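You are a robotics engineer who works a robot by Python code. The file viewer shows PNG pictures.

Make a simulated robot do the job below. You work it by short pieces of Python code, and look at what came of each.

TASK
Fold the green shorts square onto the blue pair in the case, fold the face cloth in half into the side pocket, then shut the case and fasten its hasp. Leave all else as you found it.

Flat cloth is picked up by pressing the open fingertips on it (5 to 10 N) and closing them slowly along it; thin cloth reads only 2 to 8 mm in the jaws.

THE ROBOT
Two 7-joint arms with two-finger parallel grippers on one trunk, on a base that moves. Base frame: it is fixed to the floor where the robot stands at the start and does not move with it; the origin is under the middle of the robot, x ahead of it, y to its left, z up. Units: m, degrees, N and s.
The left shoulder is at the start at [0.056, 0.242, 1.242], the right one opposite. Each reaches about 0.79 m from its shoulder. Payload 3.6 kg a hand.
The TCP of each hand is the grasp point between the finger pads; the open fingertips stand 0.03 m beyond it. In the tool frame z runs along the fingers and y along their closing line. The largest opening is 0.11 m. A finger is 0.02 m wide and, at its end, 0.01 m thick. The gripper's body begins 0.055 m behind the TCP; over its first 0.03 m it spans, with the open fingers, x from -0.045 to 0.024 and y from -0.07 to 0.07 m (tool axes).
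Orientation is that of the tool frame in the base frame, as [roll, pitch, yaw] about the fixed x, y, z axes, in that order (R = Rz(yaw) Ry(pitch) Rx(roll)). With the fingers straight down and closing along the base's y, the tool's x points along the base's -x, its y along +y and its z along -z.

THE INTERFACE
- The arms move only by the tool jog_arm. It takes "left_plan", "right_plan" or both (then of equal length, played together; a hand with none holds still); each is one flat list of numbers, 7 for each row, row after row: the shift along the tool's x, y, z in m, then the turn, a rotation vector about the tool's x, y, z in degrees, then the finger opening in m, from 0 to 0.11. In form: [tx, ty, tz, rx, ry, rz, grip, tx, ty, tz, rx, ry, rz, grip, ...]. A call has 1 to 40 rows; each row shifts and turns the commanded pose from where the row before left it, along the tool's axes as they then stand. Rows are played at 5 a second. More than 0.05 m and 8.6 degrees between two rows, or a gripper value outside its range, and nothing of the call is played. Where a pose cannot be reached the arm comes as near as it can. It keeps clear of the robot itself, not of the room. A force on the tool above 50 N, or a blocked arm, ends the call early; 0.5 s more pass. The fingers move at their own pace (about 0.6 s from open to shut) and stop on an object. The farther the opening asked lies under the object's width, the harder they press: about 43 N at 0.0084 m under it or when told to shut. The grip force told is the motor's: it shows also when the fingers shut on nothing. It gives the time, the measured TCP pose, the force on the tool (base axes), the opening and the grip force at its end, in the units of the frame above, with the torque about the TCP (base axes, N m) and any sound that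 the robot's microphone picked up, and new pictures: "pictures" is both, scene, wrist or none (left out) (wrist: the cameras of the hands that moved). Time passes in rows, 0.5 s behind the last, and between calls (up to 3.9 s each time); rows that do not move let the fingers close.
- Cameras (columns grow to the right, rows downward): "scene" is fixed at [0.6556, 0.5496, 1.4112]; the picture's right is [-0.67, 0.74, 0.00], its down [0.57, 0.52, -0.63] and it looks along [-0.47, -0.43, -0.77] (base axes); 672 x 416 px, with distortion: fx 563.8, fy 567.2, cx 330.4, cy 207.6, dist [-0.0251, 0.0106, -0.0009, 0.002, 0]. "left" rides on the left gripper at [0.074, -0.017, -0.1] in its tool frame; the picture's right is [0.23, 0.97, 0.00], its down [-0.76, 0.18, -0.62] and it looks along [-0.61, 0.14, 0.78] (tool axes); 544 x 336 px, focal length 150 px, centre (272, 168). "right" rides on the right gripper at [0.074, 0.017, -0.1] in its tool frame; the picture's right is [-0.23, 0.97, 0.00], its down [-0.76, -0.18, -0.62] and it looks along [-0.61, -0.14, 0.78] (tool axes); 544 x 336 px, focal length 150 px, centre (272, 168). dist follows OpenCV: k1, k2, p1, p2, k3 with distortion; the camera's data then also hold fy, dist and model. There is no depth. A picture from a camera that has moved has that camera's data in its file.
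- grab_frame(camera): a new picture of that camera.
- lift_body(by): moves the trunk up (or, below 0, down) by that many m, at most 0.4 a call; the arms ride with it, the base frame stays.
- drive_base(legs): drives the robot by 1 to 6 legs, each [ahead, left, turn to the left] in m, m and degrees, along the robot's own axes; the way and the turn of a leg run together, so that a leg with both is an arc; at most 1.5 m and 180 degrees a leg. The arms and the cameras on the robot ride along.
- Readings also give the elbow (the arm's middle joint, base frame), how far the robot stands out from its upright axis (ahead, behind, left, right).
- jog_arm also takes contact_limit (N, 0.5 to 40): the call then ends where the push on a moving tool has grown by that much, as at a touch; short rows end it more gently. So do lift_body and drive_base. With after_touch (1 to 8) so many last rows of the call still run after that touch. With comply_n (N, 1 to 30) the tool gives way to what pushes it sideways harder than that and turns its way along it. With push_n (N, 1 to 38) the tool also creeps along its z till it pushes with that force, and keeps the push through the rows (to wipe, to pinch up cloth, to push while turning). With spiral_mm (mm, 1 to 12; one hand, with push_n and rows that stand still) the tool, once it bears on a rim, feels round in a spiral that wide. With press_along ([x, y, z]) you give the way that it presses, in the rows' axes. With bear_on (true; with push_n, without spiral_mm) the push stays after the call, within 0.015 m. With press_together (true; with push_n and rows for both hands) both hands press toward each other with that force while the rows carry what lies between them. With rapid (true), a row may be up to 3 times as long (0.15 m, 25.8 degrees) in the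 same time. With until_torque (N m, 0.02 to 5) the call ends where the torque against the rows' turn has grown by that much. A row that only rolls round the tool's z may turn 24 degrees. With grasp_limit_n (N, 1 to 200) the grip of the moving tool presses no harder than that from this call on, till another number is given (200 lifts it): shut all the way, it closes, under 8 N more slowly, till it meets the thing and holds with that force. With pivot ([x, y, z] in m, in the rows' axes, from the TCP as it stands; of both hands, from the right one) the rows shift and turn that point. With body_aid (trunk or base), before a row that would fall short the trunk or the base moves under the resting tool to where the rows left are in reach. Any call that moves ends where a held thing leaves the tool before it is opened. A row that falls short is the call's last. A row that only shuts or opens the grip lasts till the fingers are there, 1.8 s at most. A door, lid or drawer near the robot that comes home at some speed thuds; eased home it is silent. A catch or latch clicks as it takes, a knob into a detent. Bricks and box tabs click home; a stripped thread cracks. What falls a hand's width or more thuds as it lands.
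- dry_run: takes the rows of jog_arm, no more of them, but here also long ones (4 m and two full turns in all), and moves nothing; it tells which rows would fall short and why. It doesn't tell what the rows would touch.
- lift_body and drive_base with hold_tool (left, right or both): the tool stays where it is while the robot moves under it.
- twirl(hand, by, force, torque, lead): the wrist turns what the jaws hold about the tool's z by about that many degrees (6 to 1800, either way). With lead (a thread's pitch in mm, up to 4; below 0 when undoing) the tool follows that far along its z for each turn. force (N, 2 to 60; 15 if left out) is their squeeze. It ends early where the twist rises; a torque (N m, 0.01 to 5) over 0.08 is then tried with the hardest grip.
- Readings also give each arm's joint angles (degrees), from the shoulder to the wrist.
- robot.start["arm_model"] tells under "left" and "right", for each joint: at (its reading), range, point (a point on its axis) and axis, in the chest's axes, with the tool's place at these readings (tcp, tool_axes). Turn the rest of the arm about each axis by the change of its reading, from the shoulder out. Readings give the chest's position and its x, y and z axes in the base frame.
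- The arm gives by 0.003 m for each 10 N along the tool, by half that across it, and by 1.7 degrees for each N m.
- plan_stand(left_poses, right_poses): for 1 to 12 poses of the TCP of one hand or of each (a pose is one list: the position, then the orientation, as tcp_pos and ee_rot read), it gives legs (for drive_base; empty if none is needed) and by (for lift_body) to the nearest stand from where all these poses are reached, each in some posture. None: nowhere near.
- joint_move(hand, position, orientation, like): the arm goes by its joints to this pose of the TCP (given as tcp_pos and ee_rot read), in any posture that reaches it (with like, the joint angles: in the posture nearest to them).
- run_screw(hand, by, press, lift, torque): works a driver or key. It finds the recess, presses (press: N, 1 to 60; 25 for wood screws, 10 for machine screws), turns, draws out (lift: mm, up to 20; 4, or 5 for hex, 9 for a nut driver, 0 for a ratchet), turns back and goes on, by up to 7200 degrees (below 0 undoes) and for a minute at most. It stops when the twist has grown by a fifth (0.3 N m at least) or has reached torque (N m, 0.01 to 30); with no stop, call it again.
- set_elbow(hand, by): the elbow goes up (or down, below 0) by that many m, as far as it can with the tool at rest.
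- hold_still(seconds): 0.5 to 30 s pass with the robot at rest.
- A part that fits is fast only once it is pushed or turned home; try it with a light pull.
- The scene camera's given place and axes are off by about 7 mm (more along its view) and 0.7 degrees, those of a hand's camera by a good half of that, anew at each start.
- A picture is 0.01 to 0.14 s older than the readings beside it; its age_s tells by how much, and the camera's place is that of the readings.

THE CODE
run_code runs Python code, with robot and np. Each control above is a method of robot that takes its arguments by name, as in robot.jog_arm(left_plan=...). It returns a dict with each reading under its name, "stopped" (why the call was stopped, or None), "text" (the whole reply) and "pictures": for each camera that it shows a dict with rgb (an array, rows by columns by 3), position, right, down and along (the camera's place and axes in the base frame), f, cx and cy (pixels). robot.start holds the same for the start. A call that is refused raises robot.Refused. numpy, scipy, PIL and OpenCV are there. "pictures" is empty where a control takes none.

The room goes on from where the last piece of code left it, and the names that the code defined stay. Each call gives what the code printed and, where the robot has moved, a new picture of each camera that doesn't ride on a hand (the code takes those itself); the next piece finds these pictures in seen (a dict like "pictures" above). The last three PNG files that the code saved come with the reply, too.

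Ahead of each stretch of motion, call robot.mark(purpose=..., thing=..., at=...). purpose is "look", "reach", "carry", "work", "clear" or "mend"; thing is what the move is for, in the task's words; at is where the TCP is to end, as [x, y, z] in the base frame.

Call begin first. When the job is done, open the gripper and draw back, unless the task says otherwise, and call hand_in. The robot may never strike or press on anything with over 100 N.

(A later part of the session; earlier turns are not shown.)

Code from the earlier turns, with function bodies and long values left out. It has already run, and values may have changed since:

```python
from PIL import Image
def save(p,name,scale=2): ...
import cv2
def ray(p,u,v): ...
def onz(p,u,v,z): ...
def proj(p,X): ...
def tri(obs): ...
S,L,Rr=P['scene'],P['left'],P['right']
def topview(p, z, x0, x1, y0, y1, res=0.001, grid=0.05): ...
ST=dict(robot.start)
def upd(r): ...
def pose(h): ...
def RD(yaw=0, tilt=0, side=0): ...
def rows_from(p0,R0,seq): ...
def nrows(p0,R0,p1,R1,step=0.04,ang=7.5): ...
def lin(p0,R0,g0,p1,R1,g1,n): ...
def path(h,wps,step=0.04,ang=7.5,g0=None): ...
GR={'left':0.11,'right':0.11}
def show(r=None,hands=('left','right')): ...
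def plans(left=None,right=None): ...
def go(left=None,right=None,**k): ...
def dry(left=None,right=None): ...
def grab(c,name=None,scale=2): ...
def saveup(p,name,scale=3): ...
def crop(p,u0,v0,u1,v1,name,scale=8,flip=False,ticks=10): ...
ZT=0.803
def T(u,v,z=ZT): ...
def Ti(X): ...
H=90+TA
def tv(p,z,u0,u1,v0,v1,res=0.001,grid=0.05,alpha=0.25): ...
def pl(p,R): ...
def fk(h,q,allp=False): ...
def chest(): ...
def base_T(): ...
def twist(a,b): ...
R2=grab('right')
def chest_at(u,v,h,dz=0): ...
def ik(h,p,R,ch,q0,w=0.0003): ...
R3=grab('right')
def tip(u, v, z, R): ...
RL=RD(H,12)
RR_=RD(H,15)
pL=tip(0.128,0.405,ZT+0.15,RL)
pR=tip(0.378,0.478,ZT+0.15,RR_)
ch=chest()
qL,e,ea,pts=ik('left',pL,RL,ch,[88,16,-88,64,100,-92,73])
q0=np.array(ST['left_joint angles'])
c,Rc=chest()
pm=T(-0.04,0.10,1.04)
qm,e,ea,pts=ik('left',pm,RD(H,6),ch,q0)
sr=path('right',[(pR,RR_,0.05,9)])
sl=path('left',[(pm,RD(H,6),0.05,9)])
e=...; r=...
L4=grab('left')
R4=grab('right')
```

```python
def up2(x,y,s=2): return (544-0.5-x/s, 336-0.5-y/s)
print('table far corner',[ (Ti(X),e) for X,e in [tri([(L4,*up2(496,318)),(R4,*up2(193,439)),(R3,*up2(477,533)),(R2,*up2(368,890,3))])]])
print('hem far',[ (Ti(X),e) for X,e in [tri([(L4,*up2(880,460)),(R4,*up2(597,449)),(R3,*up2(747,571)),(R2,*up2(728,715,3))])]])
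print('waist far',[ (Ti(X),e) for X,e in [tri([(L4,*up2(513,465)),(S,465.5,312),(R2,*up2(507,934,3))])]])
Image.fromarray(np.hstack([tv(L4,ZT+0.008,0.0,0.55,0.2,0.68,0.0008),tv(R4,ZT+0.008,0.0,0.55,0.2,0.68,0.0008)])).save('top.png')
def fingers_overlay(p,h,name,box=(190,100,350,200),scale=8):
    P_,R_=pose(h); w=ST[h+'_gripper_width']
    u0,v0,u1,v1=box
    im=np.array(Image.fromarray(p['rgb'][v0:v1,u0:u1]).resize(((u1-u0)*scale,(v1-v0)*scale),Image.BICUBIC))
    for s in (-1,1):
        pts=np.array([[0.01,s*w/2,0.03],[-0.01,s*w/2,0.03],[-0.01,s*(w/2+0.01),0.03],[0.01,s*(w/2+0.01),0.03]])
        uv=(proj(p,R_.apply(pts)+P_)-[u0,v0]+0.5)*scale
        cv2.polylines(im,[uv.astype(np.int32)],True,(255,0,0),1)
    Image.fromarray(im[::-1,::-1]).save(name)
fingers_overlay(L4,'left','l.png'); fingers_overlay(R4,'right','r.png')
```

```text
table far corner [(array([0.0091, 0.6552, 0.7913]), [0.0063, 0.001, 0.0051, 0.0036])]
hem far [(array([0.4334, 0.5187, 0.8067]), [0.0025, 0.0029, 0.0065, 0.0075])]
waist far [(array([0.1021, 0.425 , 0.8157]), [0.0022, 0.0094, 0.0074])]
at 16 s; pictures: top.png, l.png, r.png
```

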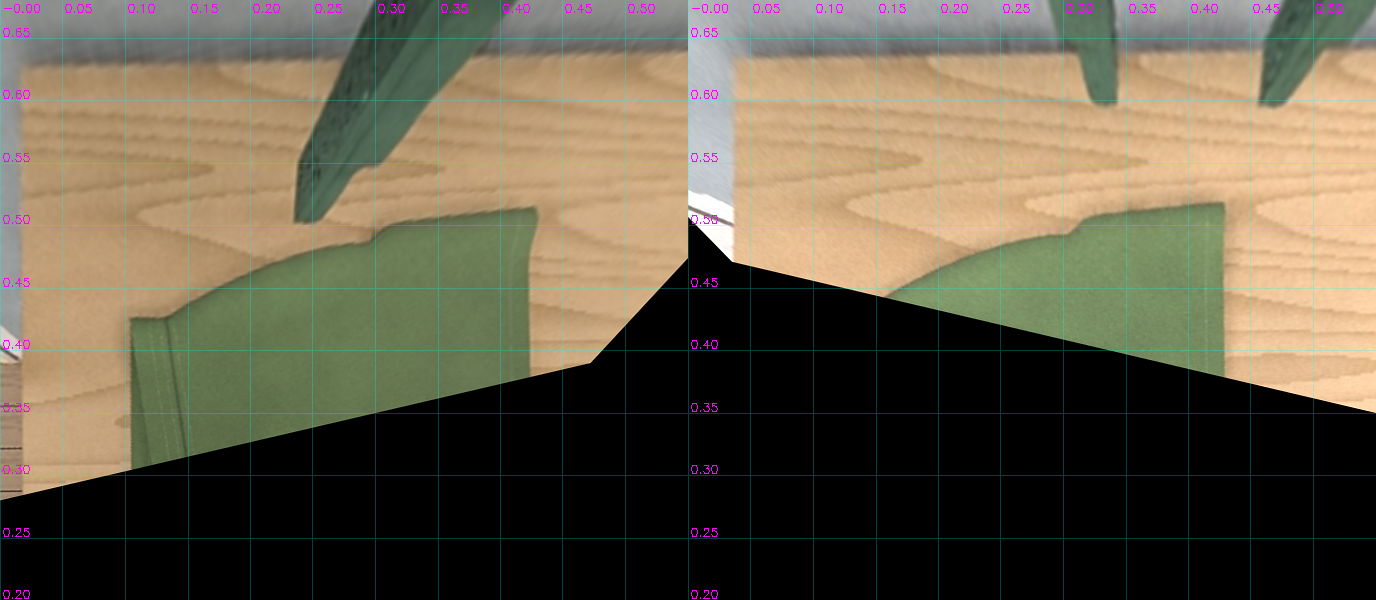

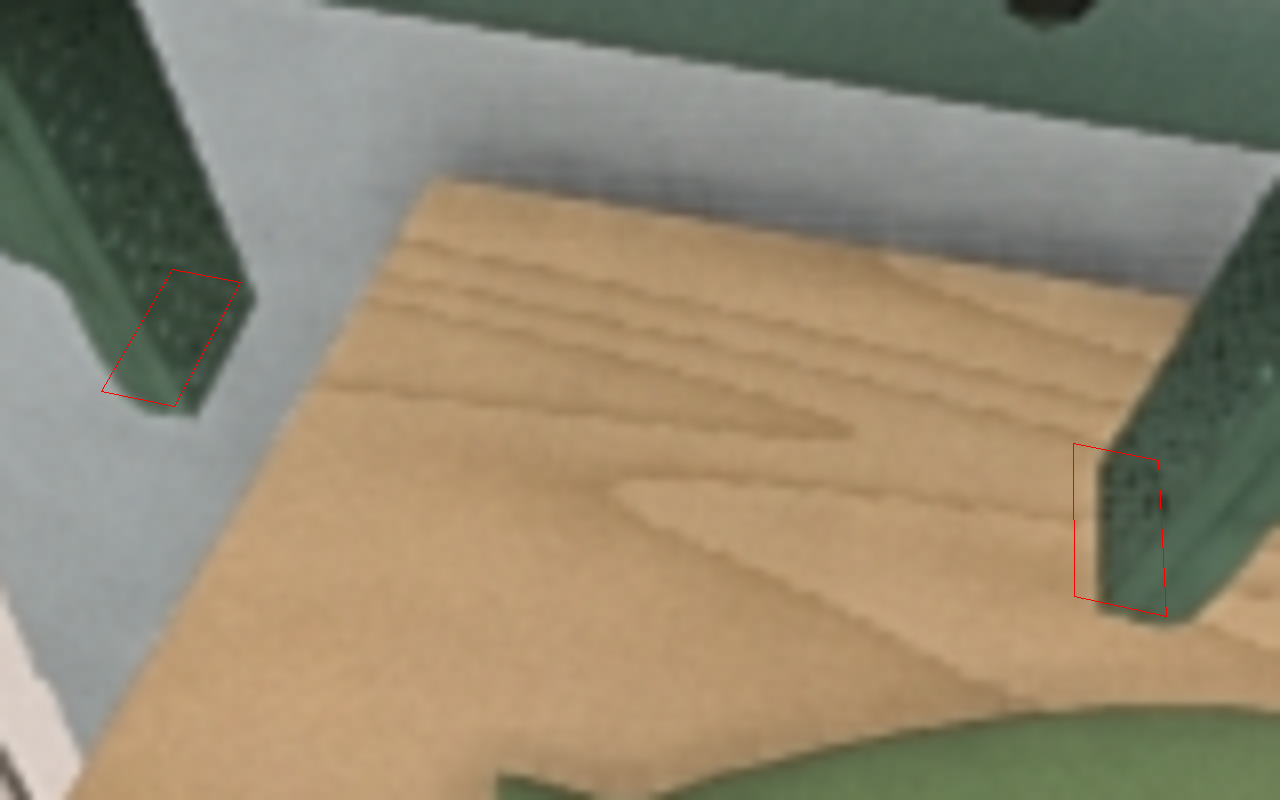

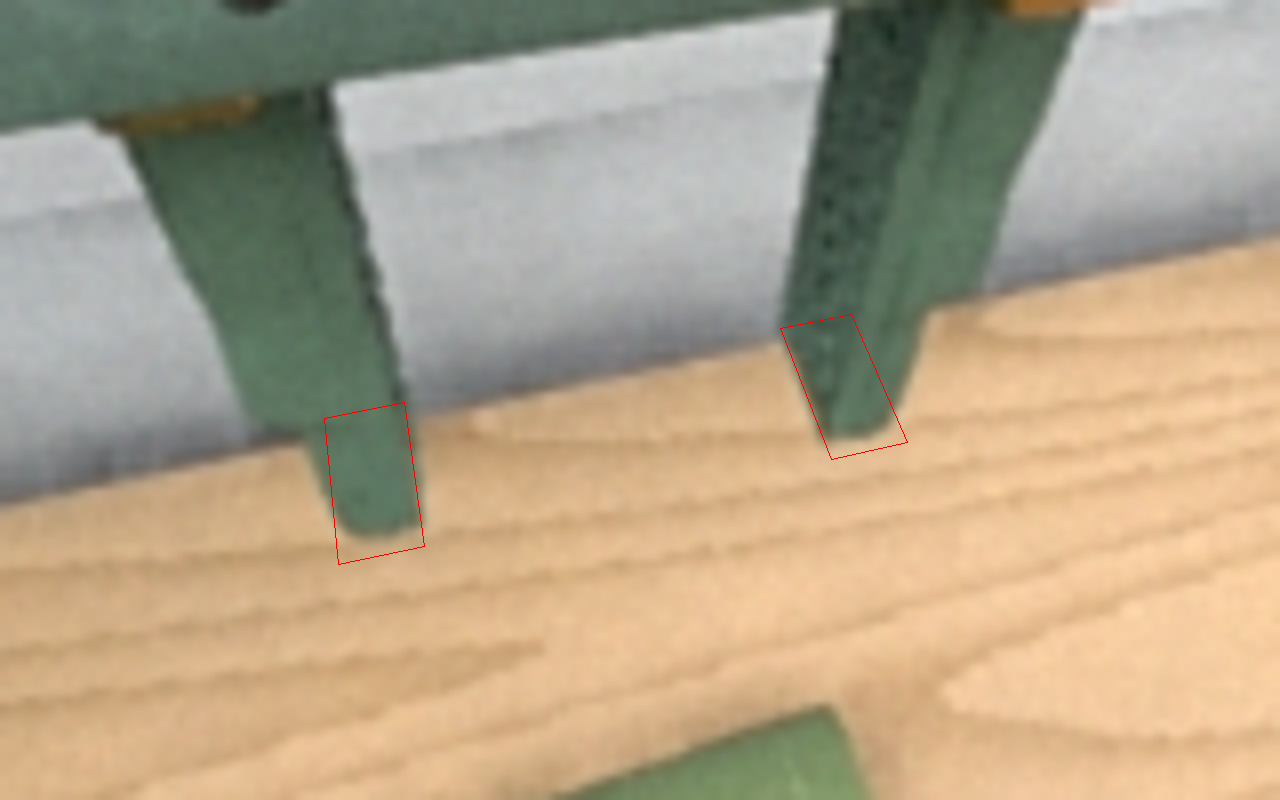

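```python
ZT=0.792
b=base_T()
for dz in (0,-0.05,-0.08,-0.11):
  ch=chest_at(*b,dz)
  for h,u,v,z,t in [('left',0.135,0.41,ZT,10),('left',0.155,0.18,ZT+0.02,30),('right',0.392,0.495,ZT,15),('right',0.37,0.10,ZT+0.02,28)]:
    p=tip(u,v,z,RD(H,t))
    q,e,ea,pts=ik(h,p,RD(H,t),ch,ST[h+'_joint angles']); print(dz,h,Ti(p),t,q.round(0),round(e,4),round(ea,1),Ti(pts[3]))
```

```text
0 left [0.135  0.4048 0.8215] 10 [ 72.   1. -90.  31.  92. -71.  51.] 0.0001 0.0 [0.0325 0.1232 1.1161]
0 left [0.155 0.165 0.838] 30 [  55.   32.  -97.  118.   46. -100.  122.] 0.0 0.0 [-0.1274  0.037   1.0574]
0 right [0.392  0.4872 0.821 ] 15 [ 72.  -2. -85.  11.  89. -59.  37.] 0.0176 3.6 [0.4516 0.1496 1.1204]
0 right [0.37   0.0859 0.8385] 28 [  39.   36.  -93.  131.   44. -119.  136.] 0.0 0.0 [0.6582 0.0229 1.015 ]
-0.05 left [0.135  0.4048 0.8215] 10 [ 76.   8. -89.  45.  93. -80.  60.] 0.0 0.0 [-0.0037  0.1304  1.0881]
-0.05 left [0.155 0.165 0.838] 30 [  60.   33.  -95.  126.   56. -108.  126.] 0.0 0.0 [-0.1327  0.0516  1.0297]
-0.05 right [0.392  0.4872 0.821 ] 15 [ 77.  -2. -84.  11.  92. -67.  38.] 0.0061 1.4 [0.4499 0.1586 1.0949]
-0.05 right [0.37   0.0859 0.8385] 28 [  43.   35.  -90.  139.   58. -133.  145.] 0.0 0.0 [0.6547 0.0396 0.9751]
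-0.08 left [0.135  0.4048 0.8215] 10 [ 79.  10. -88.  51.  95. -84.  64.] 0.0 0.0 [-0.0165  0.1334  1.0721]
-0.08 left [0.155 0.165 0.838] 30 [  65.   33.  -95.  129.   63. -112.  130.] 0.0 0.0 [-0.134   0.0637  1.0185]
-0.08 right [0.392  0.4872 0.821 ] 15 [ 80.  -2. -83.  12.  94. -73.  40.] 0.0008 0.2 [0.4519 0.1635 1.0797]
-0.08 right [0.37   0.0859 0.8385] 28 [  57.   33.  -99.  143.   72. -137.  159.] 0.0005 0.1 [0.6437 0.088  0.9857]
-0.11 left [0.135  0.4048 0.8215] 10 [ 82.  12. -88.  55.  98. -88.  67.] 0.0 0.0 [-0.0259  0.1359  1.0567]
-0.11 left [0.155 0.165 0.838] 30 [  71.   33.  -95.  132.   70. -115.  134.] 0.0 0.0 [-0.1342  0.0779  1.0143]
-0.11 right [0.392  0.4872 0.821 ] 15 [ 82.   5. -83.  27.  93. -79.  50.] 0.0 0.0 [0.4891 0.1708 1.0592]
-0.11 right [0.37   0.0859 0.8385] 28 [  82.   25. -114.  143.   83. -126.  171.] 0.0128 2.5 [0.5973 0.1562 1.0509]
at 16 s; pictures: none, as the robot has not moved
```

```python
RL=RD(H,10); RR_=RD(H,19)
pL=tip(0.135,0.408,ZT+0.018,RL); pR=tip(0.392,0.493,ZT+0.018,RR_)
robot.mark(purpose='reach',thing='the green shorts',at=[float(x) for x in pR])
r=upd(robot.lift_body(by=-0.08)); show(r)
sl=path('left',[(pL,RL,0.046,5)]); sr=path('right',[(pR,RR_,0.046,5)])
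d=dry(left=sl,right=sr)
if 'every row' in d['text']:
    r=go(left=sl,right=sr); show(r)
L5=grab('left'); R5=grab('right'); saveup(L5,'l.png',2); saveup(R5,'r.png',2)
```

```text
stopped: None
left [0.3443, 0.4224, 0.9031] [-179.9, 11.9, -82.2] F [0.0, -0.1, -0.2] w 0.1099 0.0 elb [0.1842, 0.146, 1.079] q [82.5, 19.0, -75.1, 73.2, 95.5, -103.6, 80.6]
right [0.5832, 0.5265, 0.9033] [179.9, 15.2, -82.5] F [-0.3, -0.3, -0.1] w 0.05 0.2 elb [0.779, 0.261, 1.053] q [76.1, 13.1, -55.3, 58.2, 79.5, -106.7, 71.6]
t 17.9 base [0.567, -0.1561, 101.2] chest [0.5558, -0.0993, 1.1648] out [0.7, 0.32, 0.39, 0.37]
every row is in reach
stopped: None
left [0.3506, 0.4283, 0.8388] [179.8, 10.2, -82.7] F [0.0, 0.0, -0.1] w 0.0458 0.1 elb [0.2079, 0.1462, 1.05] q [77.2, 14.6, -75.8, 64.1, 88.9, -96.2, 73.3]
right [0.594, 0.5418, 0.8372] [-179.9, 18.9, -82.4] F [0.0, -0.1, 0.2] w 0.0469 0.0 elb [0.778, 0.251, 1.0287] q [71.4, 12.6, -57.3, 52.1, 68.6, -90.4, 62.4]
t 19.7 base [0.567, -0.1561, 101.2] chest [0.5556, -0.0984, 1.1645] out [0.71, 0.32, 0.37, 0.36]
at 20 s; pictures: scene, l.png, r.png
```

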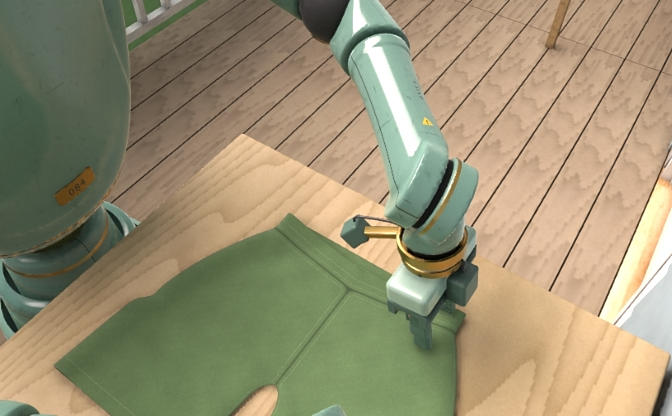

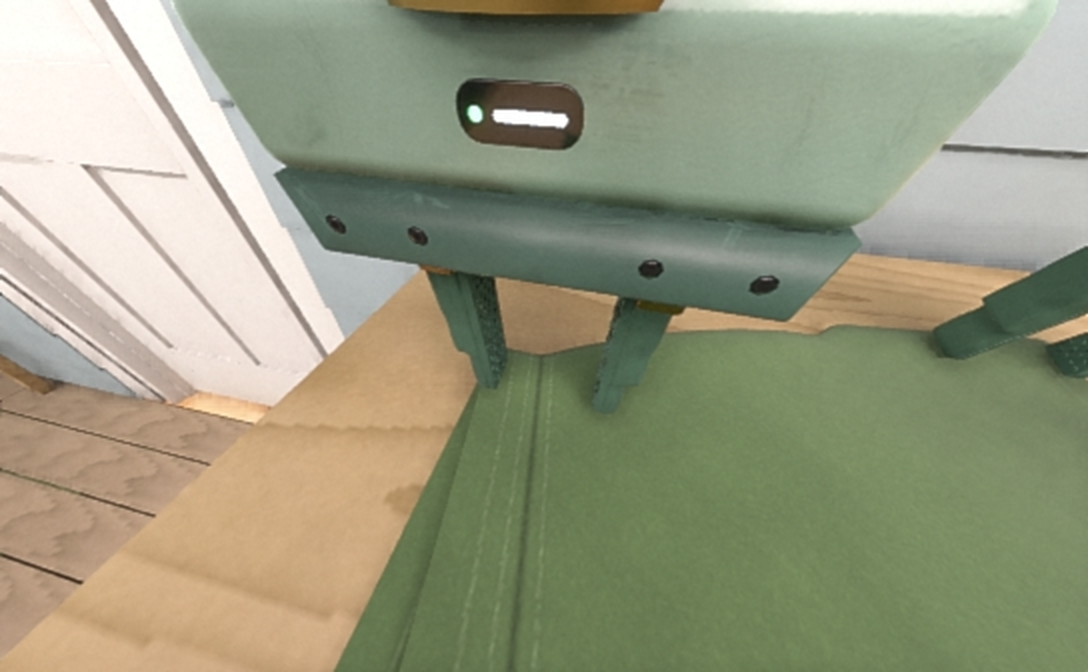

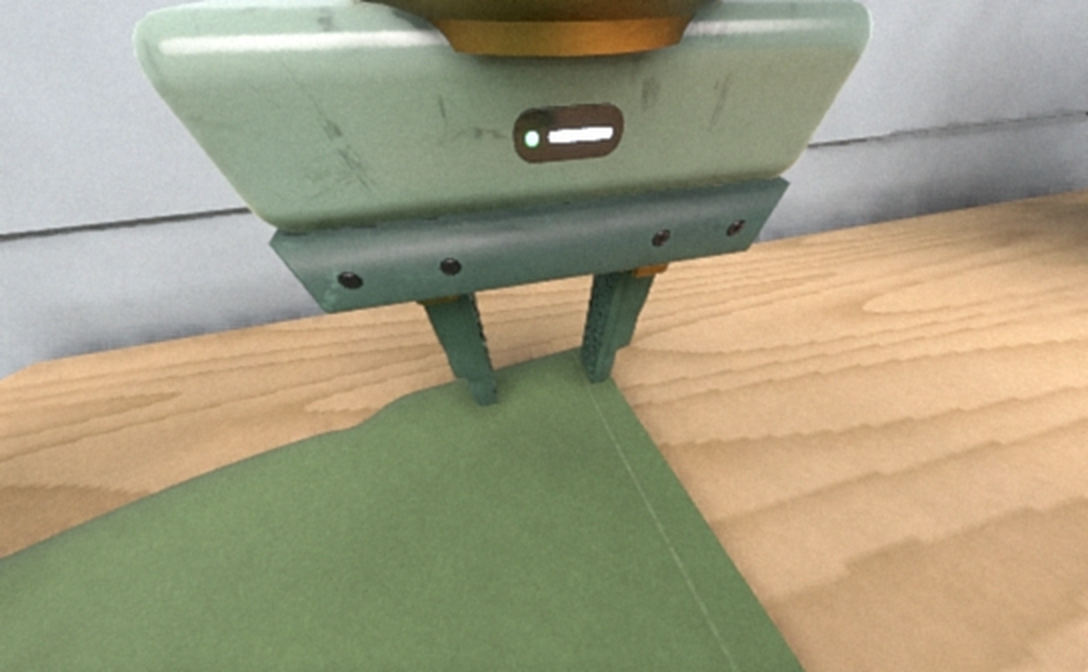

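```python
def tipT(h):
    p,R=pose(h); return Ti(p+R.apply([0,0,0.03]))
robot.mark(purpose='work',thing='the green shorts',at=[float(x) for x in pR-[0,0,0.015]])
still=lambda g,n: [0,0,0,0,0,0,g]*n
r=upd(robot.jog_arm(left_plan=still(0.046,7),right_plan=still(0.046,7),push_n=7)); print(r['text'])
print(tipT('left'),tipT('right'))
L5=grab('left'); R5=grab('right'); saveup(L5,'l.png',2); saveup(R5,'r.png',2)
```

```text
t: 21.3
left_tcp_pos: [0.3504, 0.4293, 0.8334]
left_ee_rot: [179.8, 10.3, -82.8]
left_wrist_force: [-1.0, -0.5, 6.8]
left_mean force: [-0.5, -0.46, 4.12]
left_moment: [-0.04, 0.03, 0.01]
left_gripper_width: 0.0458
left_gripper_force: 0.1
left_joint angles: [76.7, 14.0, -75.8, 62.5, 88.0, -95.1, 72.0]
left_elbow: [0.212, 0.146, 1.0469]
right_tcp_pos: [0.5931, 0.5438, 0.8313]
right_ee_rot: [-179.8, 18.9, -82.3]
right_wrist_force: [-0.6, -2.5, 7.1]
right_mean force: [-0.28, -1.17, 3.3]
right_moment: [0.0, -0.14, -0.06]
right_gripper_width: 0.0458
right_gripper_force: 0.2
right_joint angles: [71.6, 11.5, -57.4, 49.2, 67.8, -88.5, 60.7]
right_elbow: [0.7719, 0.2501, 1.0289]
left joints allow a turn about the tool's z of: [240.0, -100.0]
right joints allow a turn about the tool's z of: [120.0, -230.0]
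trunk travel left (down, up): [-0.277, 0.486]
robot x, y, heading: [0.567, -0.1561, 101.2]
stands out: [0.71, 0.32, 0.36, 0.36]
chest position: [0.5553, -0.0999, 1.1648]
chest axes: [[-0.1911, 0.9672, -0.1672], [-0.981, -0.1939, -0.0002], [-0.0326, 0.164, 0.9859]]
[0.1349 0.4094 0.8039] [0.3908 0.4951 0.8029]
at 21 s; pictures: scene, l.png, r.png
```

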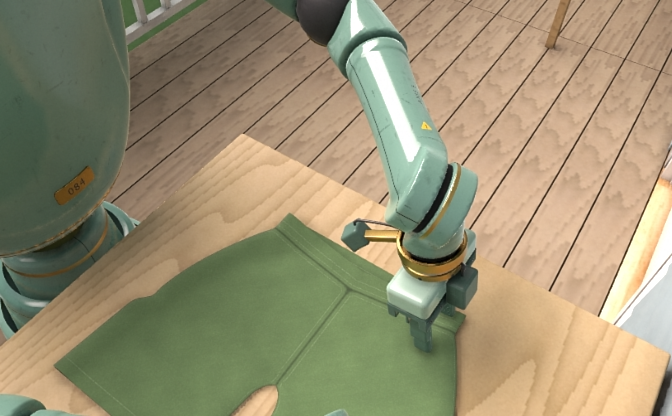

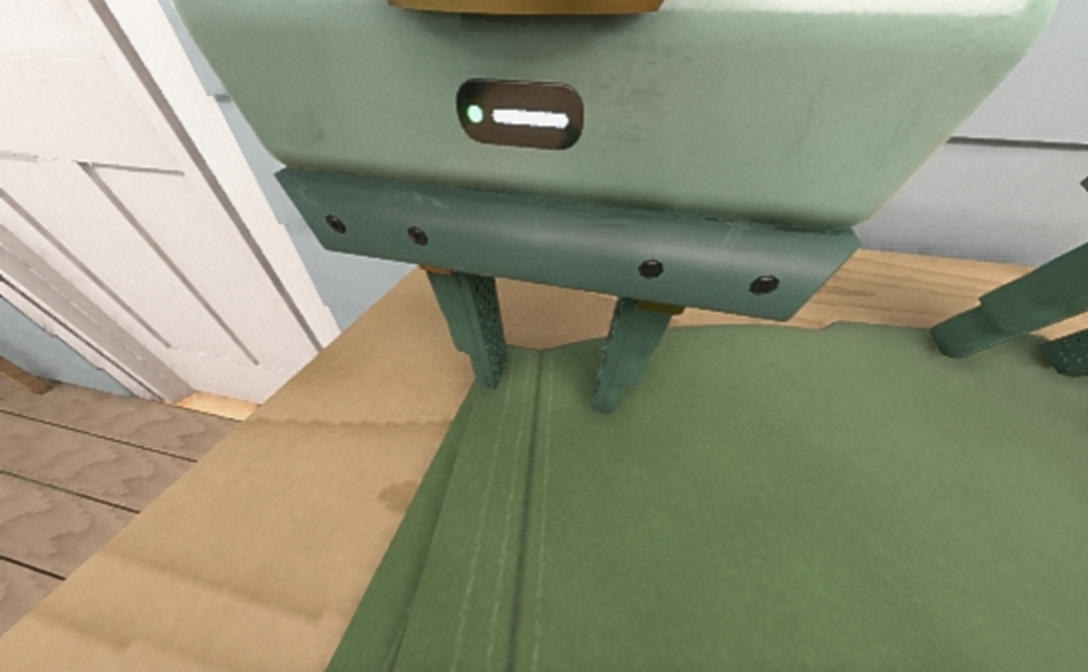

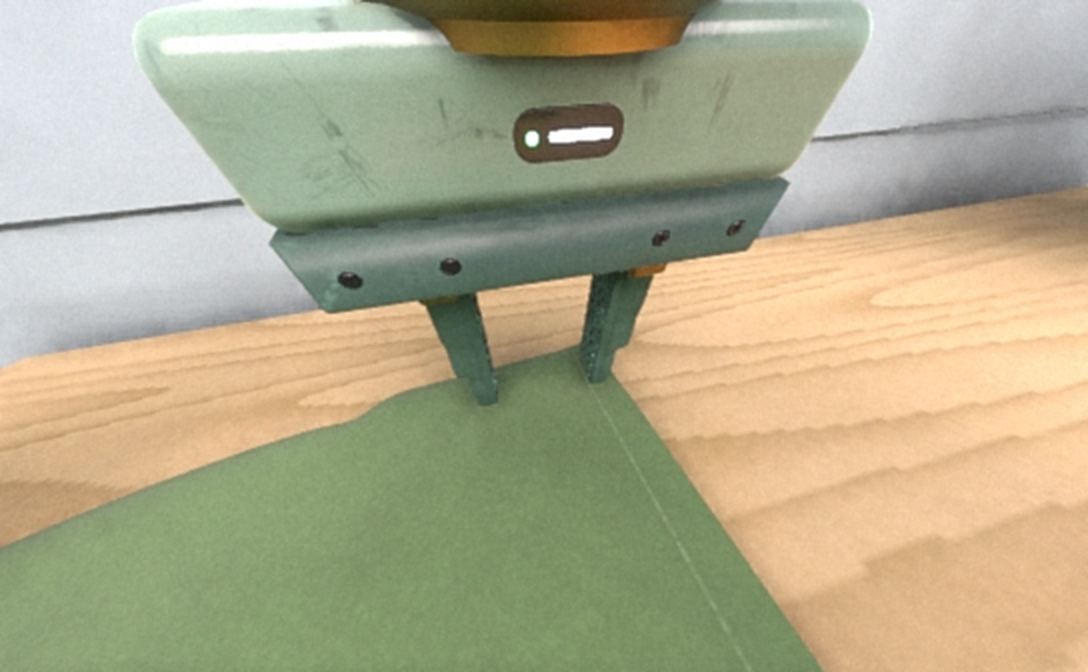

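```python
ZT=0.798
def closing(g0,n,dy,extra=2):
    out=[]
    for i in range(1,n+1): out+=[0,dy/n,0,0,0,0,max(0.0,g0*(1-i/n))]
    return out+still(0.0,extra)
robot.mark(purpose='work',thing='the green shorts',at=[float(x) for x in pose('right')[0]])
r=upd(robot.jog_arm(left_plan=closing(0.046,9,-0.016),right_plan=closing(0.046,9,0.016),push_n=7)); show(r)
GR.update(left=0.0,right=0.0)
print(tipT('left'),tipT('right'))
L5=grab('left'); R5=grab('right'); saveup(L5,'l.png',2); saveup(R5,'r.png',2)
```

```text
stopped: None
left [0.3655, 0.4317, 0.8332] [179.5, 10.1, -82.5] F [-2.3, 0.0, 7.1] w 0.0088 22.2 elb [0.2252, 0.1509, 1.0481] q [77.0, 11.4, -76.1, 60.6, 87.8, -95.6, 73.2]
right [0.5782, 0.5425, 0.8313] [-179.8, 19.3, -82.5] F [2.2, 0.2, 7.8] w 0.0035 42.6 elb [0.76, 0.25, 1.0309] q [72.0, 9.3, -57.8, 47.5, 66.5, -87.8, 61.5]
t 23.7 base [0.567, -0.156, 101.2] chest [0.5555, -0.0997, 1.1647] out [0.71, 0.32, 0.35, 0.34]
[0.15   0.4096 0.8037] [0.3759 0.496  0.803 ]
at 24 s; pictures: scene, l.png, r.png
```

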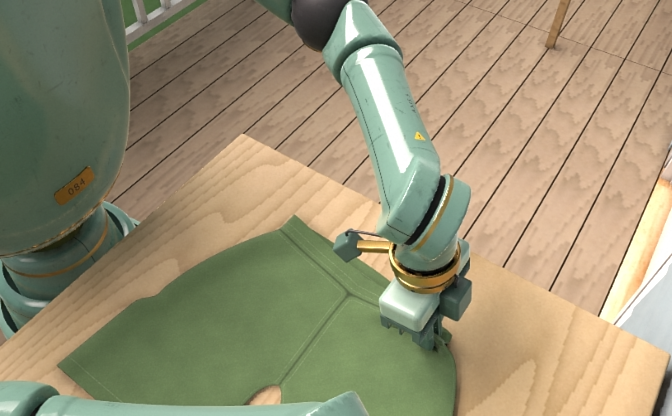

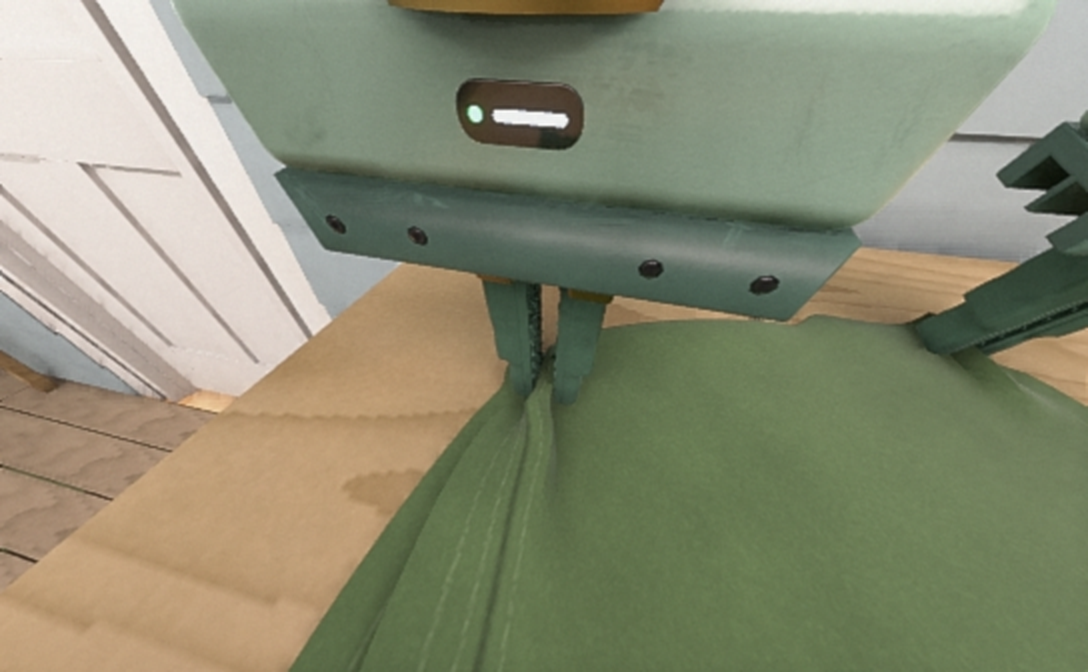

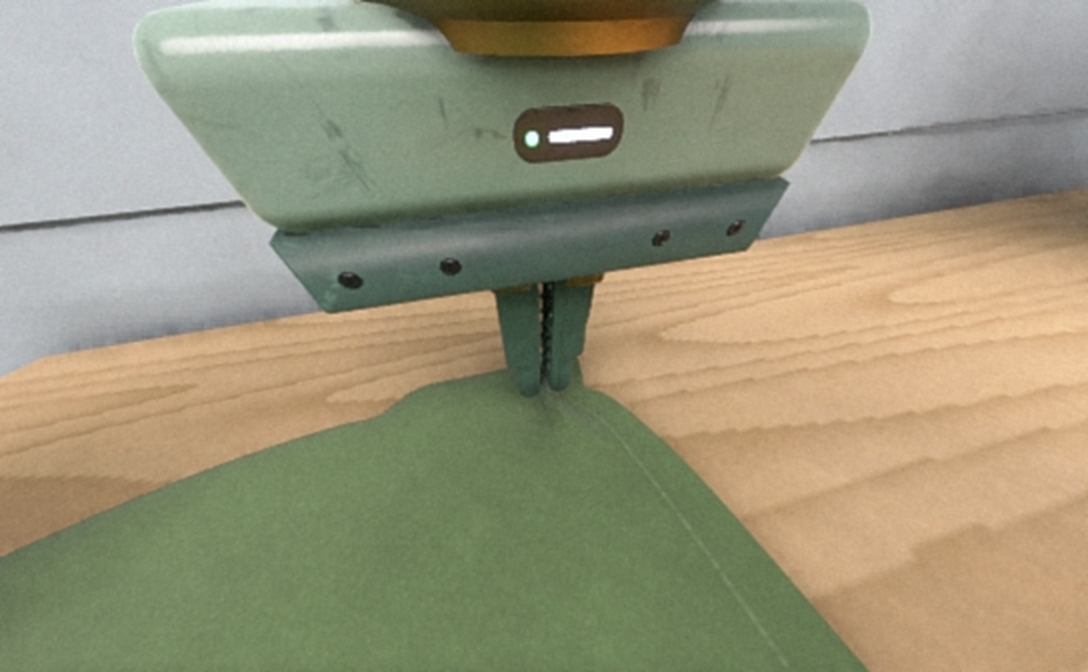

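```python
def arc(a,b,h,t0,t1,s):
    a=np.array(a);b=np.array(b); p=a+(b-a)*s; p[2]+=h*np.sin(np.pi*s)
    R=RD(H,t0+(t1-t0)*s); return (tip(*p,R),R,0.0)
aL,aR=tipT('left'),tipT('right')
bL=np.array([0.150,0.178,ZT+0.028]); bR=np.array([0.376,0.102,ZT+0.028])
ss=np.linspace(0,1,25)[1:]
ss=0.5*ss+0.5*(0.5-0.5*np.cos(np.pi*ss))
fl=[arc(aL,bL,0.072,10,35,s) for s in ss]; fr=[arc(aR,bR,0.12,19,30,s) for s in ss]
d=dry(left=fl,right=fr)
robot.mark(purpose='work',thing='the green shorts',at=[float(x) for x in fr[14][0]])
r=go(left=fl[:15],right=fr[:15]); show(r)
print(tipT('left'),tipT('right'))
L5=grab('left'); R5=grab('right'); saveup(L5,'l.png',2); saveup(R5,'r.png',2)
```

```text
right hand would fall short: row 19, 20, 21, 22, 23, 24 (row 19: joint 4 at its end (1 is at the shoulder); short by 0.017 m and 0.0 degrees; the last pose is in reach with the trunk moved by 0.05 m; with body_aid the robot looks for a place from which the rows are in reach)
stopped: None
left [0.3864, 0.2728, 0.9057] [-179.7, 26.4, -82.4] F [0.0, 0.2, -0.3] w 0.0088 20.8 elb [0.122, 0.1002, 1.0611] q [78.1, 33.0, -84.1, 123.5, 81.9, -112.2, 120.2]
right [0.6136, 0.2831, 0.949] [179.8, 25.6, -82.1] F [-0.6, -0.2, -0.2] w 0.0035 42.5 elb [0.9029, 0.235, 1.0451] q [71.8, 36.6, -70.2, 134.2, 99.8, -136.4, 138.2]
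t 27.2 base [0.567, -0.1561, 101.2] chest [0.5554, -0.0982, 1.164] out [0.48, 0.32, 0.45, 0.47]
[0.1502 0.2574 0.8788] [0.3764 0.2372 0.9219]
at 27 s; pictures: scene, l.png, r.png
```

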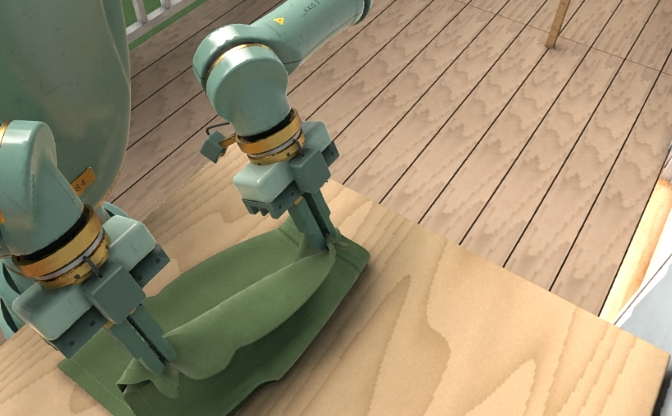

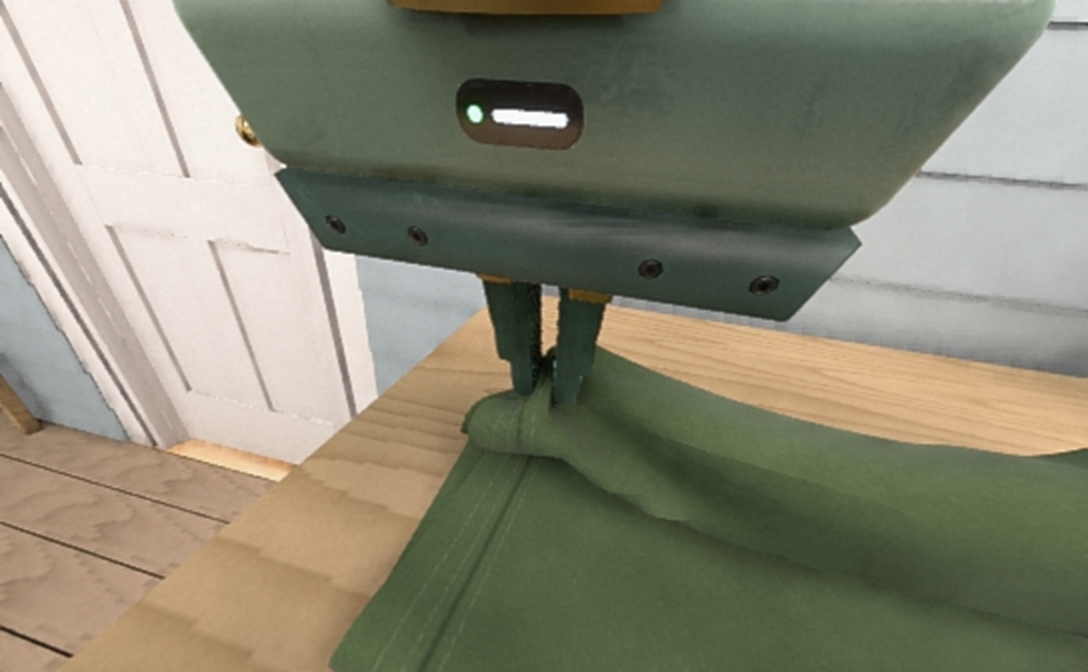

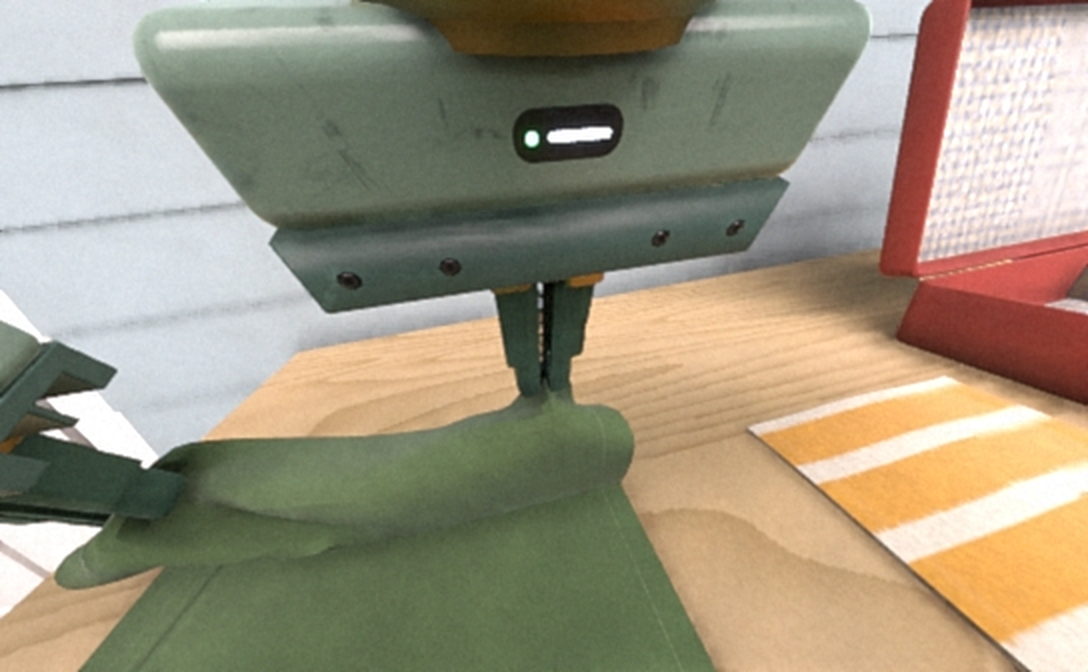

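```python
S2=seen['scene']
for h in ('left','right'):
    p,R=pose(h); print(h,proj(S2,p+R.apply([0,0,0.03])))
crop(S2,40,190,400,416,'c.png',scale=4,ticks=20)
Image.fromarray(np.hstack([tv(S,ZT+0.006,0.0,0.5,0.0,0.5,0.0008),tv(S2,ZT+0.006,0.0,0.5,0.0,0.5,0.0008)])).save('top.png')
Image.fromarray(np.hstack([tv(L5,ZT+0.006,0.0,0.5,0.0,0.5,0.0008),tv(R5,ZT+0.006,0.0,0.5,0.0,0.5,0.0008)])).save('top2.png')
```

```text
left [[318.8583 247.0887]]
right [[155.5223 377.8005]]
at 27 s; pictures: c.png, top.png, top2.png
```

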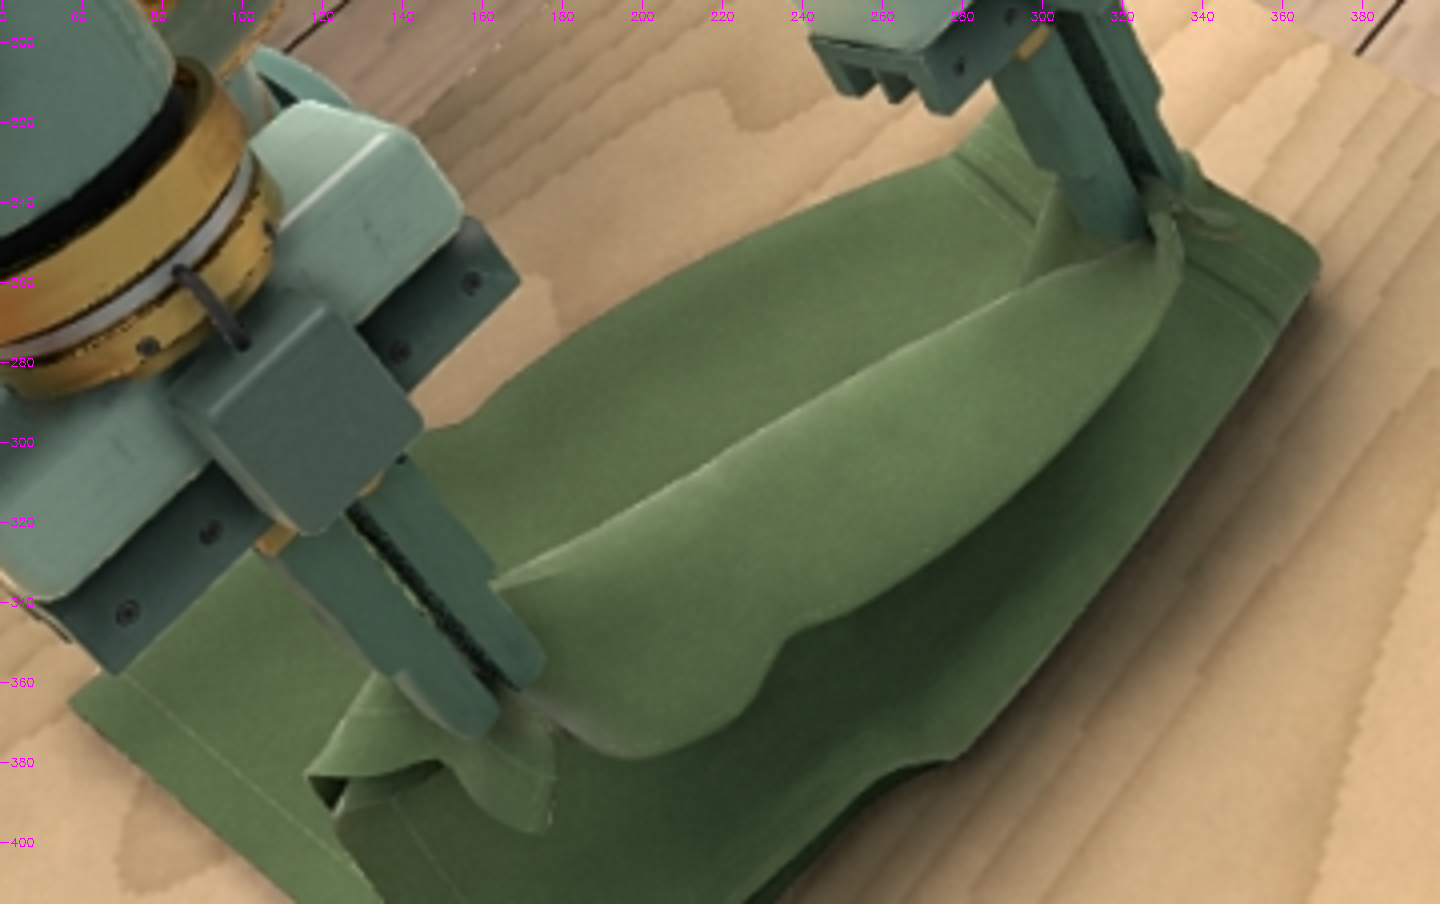

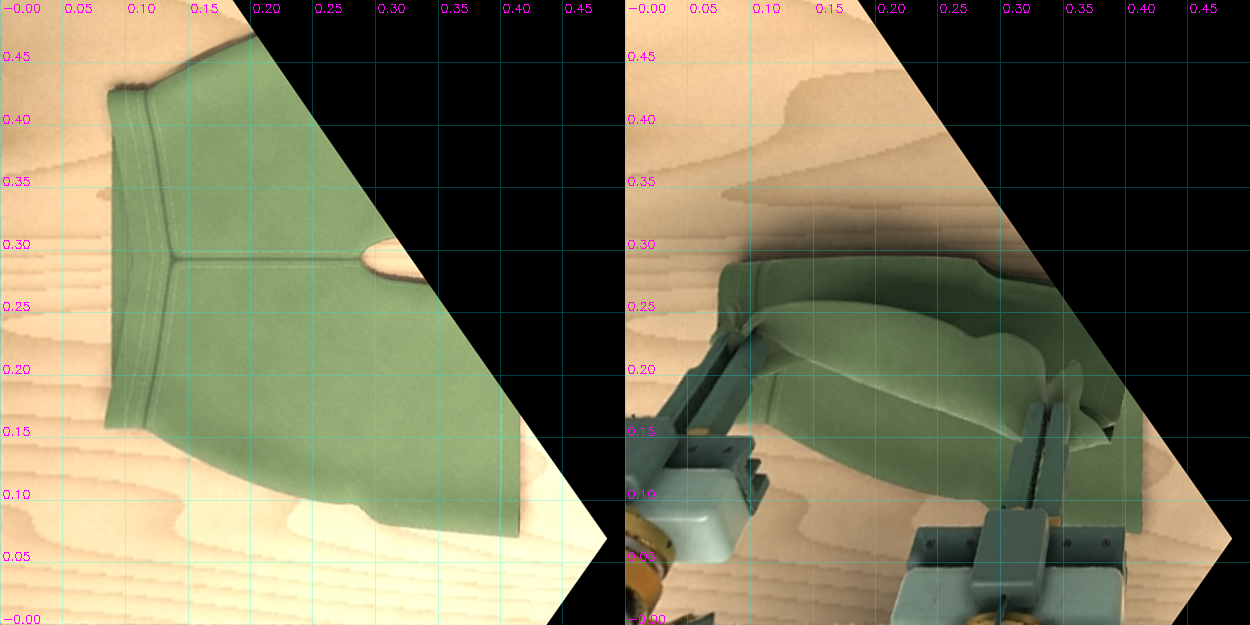

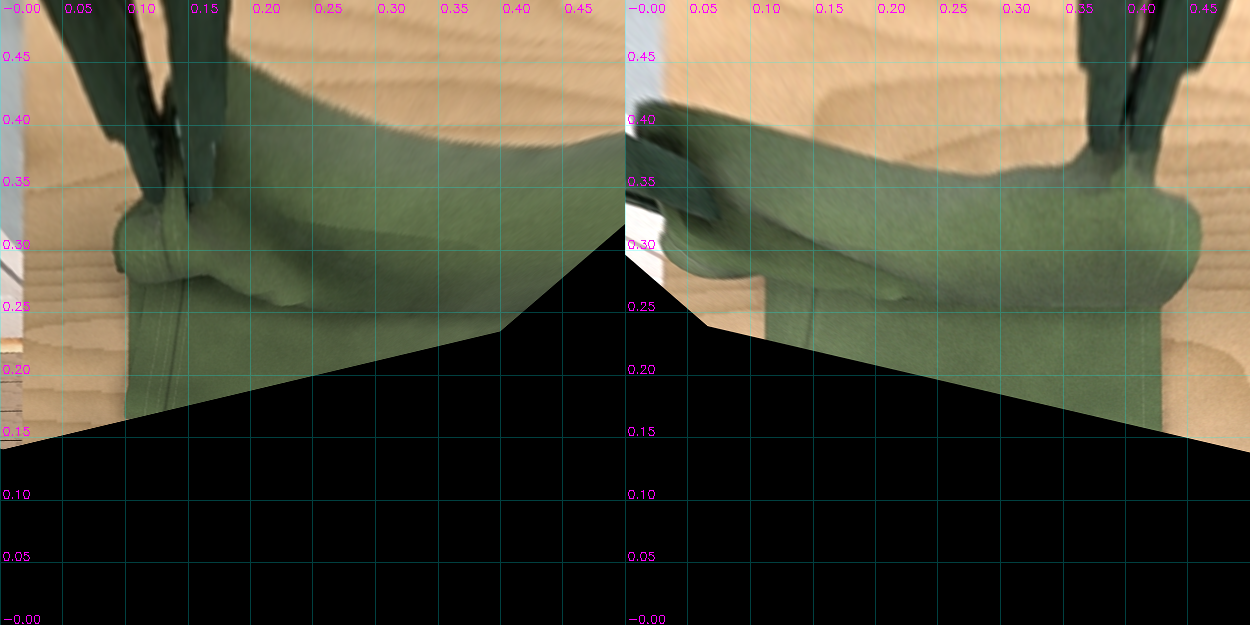

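```python
def land(h,end,t0,t1,n=9,bulge=0.008):
    a=tipT(h); out=[]
    for s in np.arange(1,n+1)/n:
        p=a+(np.array(end)-a)*s; p[2]+=bulge*np.sin(np.pi*s); R=RD(H,t0+(t1-t0)*s)
        out.append((tip(*p,R),R,0.0))
    return out
for tl,tr in [(55,52),(50,40)]:
    dry(left=land('left',[0.150,0.203,ZT+0.042],26.4,tl),right=land('right',[0.376,0.135,ZT+0.045],25.6,tr))
```

```text
right hand would fall short: row 4, 5, 6, 7, 8, 9 (row 4: joint 4 at its end (1 is at the shoulder); short by 0.012 m and 2.0 degrees; the last pose is in reach with the trunk moved by 0.1 m; with body_aid the robot looks for a place from which the rows are in reach)
right hand would fall short: row 5, 6, 7, 8, 9 (row 5: joint 4 at its end (1 is at the shoulder); short by 0.014 m and 1.0 degrees; the last pose is in reach with the trunk moved by 0.05 m; with body_aid the robot looks for a place from which the rows are in reach)
at 27 s; pictures: scene
```

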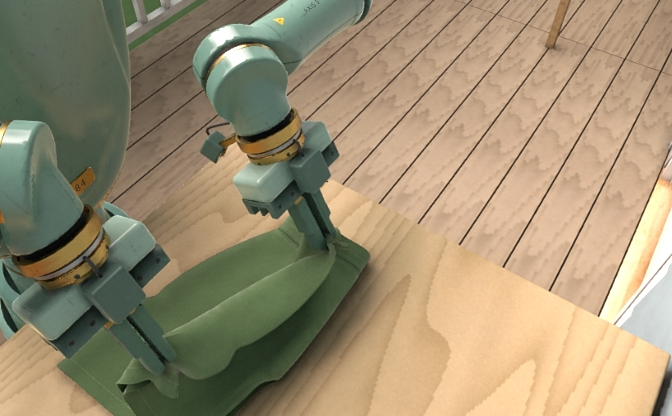

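```python
robot.mark(purpose='work',thing='the green shorts',at=[float(x) for x in pose('right')[0]])
r=upd(robot.drive_base(legs=[[-0.12,0,0]],hold_tool='both')); show(r); print(base_T(),tipT('left'),tipT('right'))
ll=land('left',[0.150,0.203,ZT+0.045],26.4,55); lr=land('right',[0.376,0.135,ZT+0.047],25.6,55)
dry(left=ll,right=lr)
```

```text
stopped: None
left [0.3863, 0.275, 0.9055] [-179.7, 26.5, -82.4] F [0.0, 0.2, -0.2] w 0.0088 21.1 elb [0.1741, 0.0059, 1.063] q [78.9, 26.3, -77.7, 96.1, 78.5, -98.9, 94.4]
right [0.6134, 0.2854, 0.9487] [179.7, 25.6, -82.2] F [-0.2, -0.3, 0.3] w 0.0035 42.9 elb [0.889, 0.1249, 1.03] q [69.5, 28.9, -59.8, 108.0, 87.4, -125.0, 108.5]
t 30.3 base [0.5863, -0.2734, 101.2] chest [0.5785, -0.2142, 1.1636] out [0.6, 0.32, 0.42, 0.44]
[ 0.2759 -0.3237 93.6   ] [0.1504 0.2597 0.8787] [0.3765 0.2395 0.9216]
every row is in reach
at 30 s; pictures: scene
```

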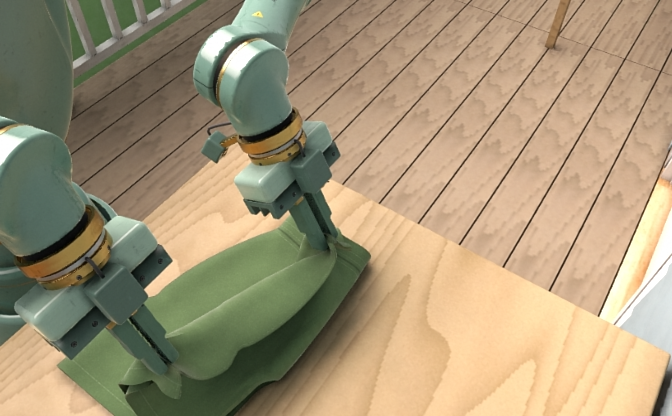

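```python
robot.mark(purpose='work',thing='the green shorts',at=[float(x) for x in lr[-1][0]])
r=go(left=ll,right=lr); show(r); print(tipT('left'),tipT('right'))
L5=grab('left'); R5=grab('right'); saveup(L5,'l.png',2); saveup(R5,'r.png',2)
S2=grab('scene'); crop(S2,40,190,400,416,'c.png',scale=4,ticks=20)
```

```text
stopped: None
left [0.3958, 0.2073, 0.8601] [180.0, 55.0, -82.4] F [0.4, 0.0, 0.0] w 0.0088 21.3 elb [0.149, -0.054, 0.996] q [62.8, 33.7, -87.7, 117.9, 29.2, -97.4, 115.7]
right [0.6281, 0.17, 0.8622] [179.8, 55.2, -82.5] F [-0.8, -0.2, 0.6] w 0.0035 42.5 elb [0.9357, 0.0492, 0.9519] q [48.2, 36.0, -82.9, 131.9, 28.1, -119.9, 126.0]
t 32.6 base [0.5863, -0.2733, 101.2] chest [0.5786, -0.2144, 1.1635] out [0.54, 0.32, 0.45, 0.46]
[0.1507 0.2025 0.8429] [0.3759 0.1349 0.8451]
at 33 s; pictures: scene, l.png, r.png, c.png
```

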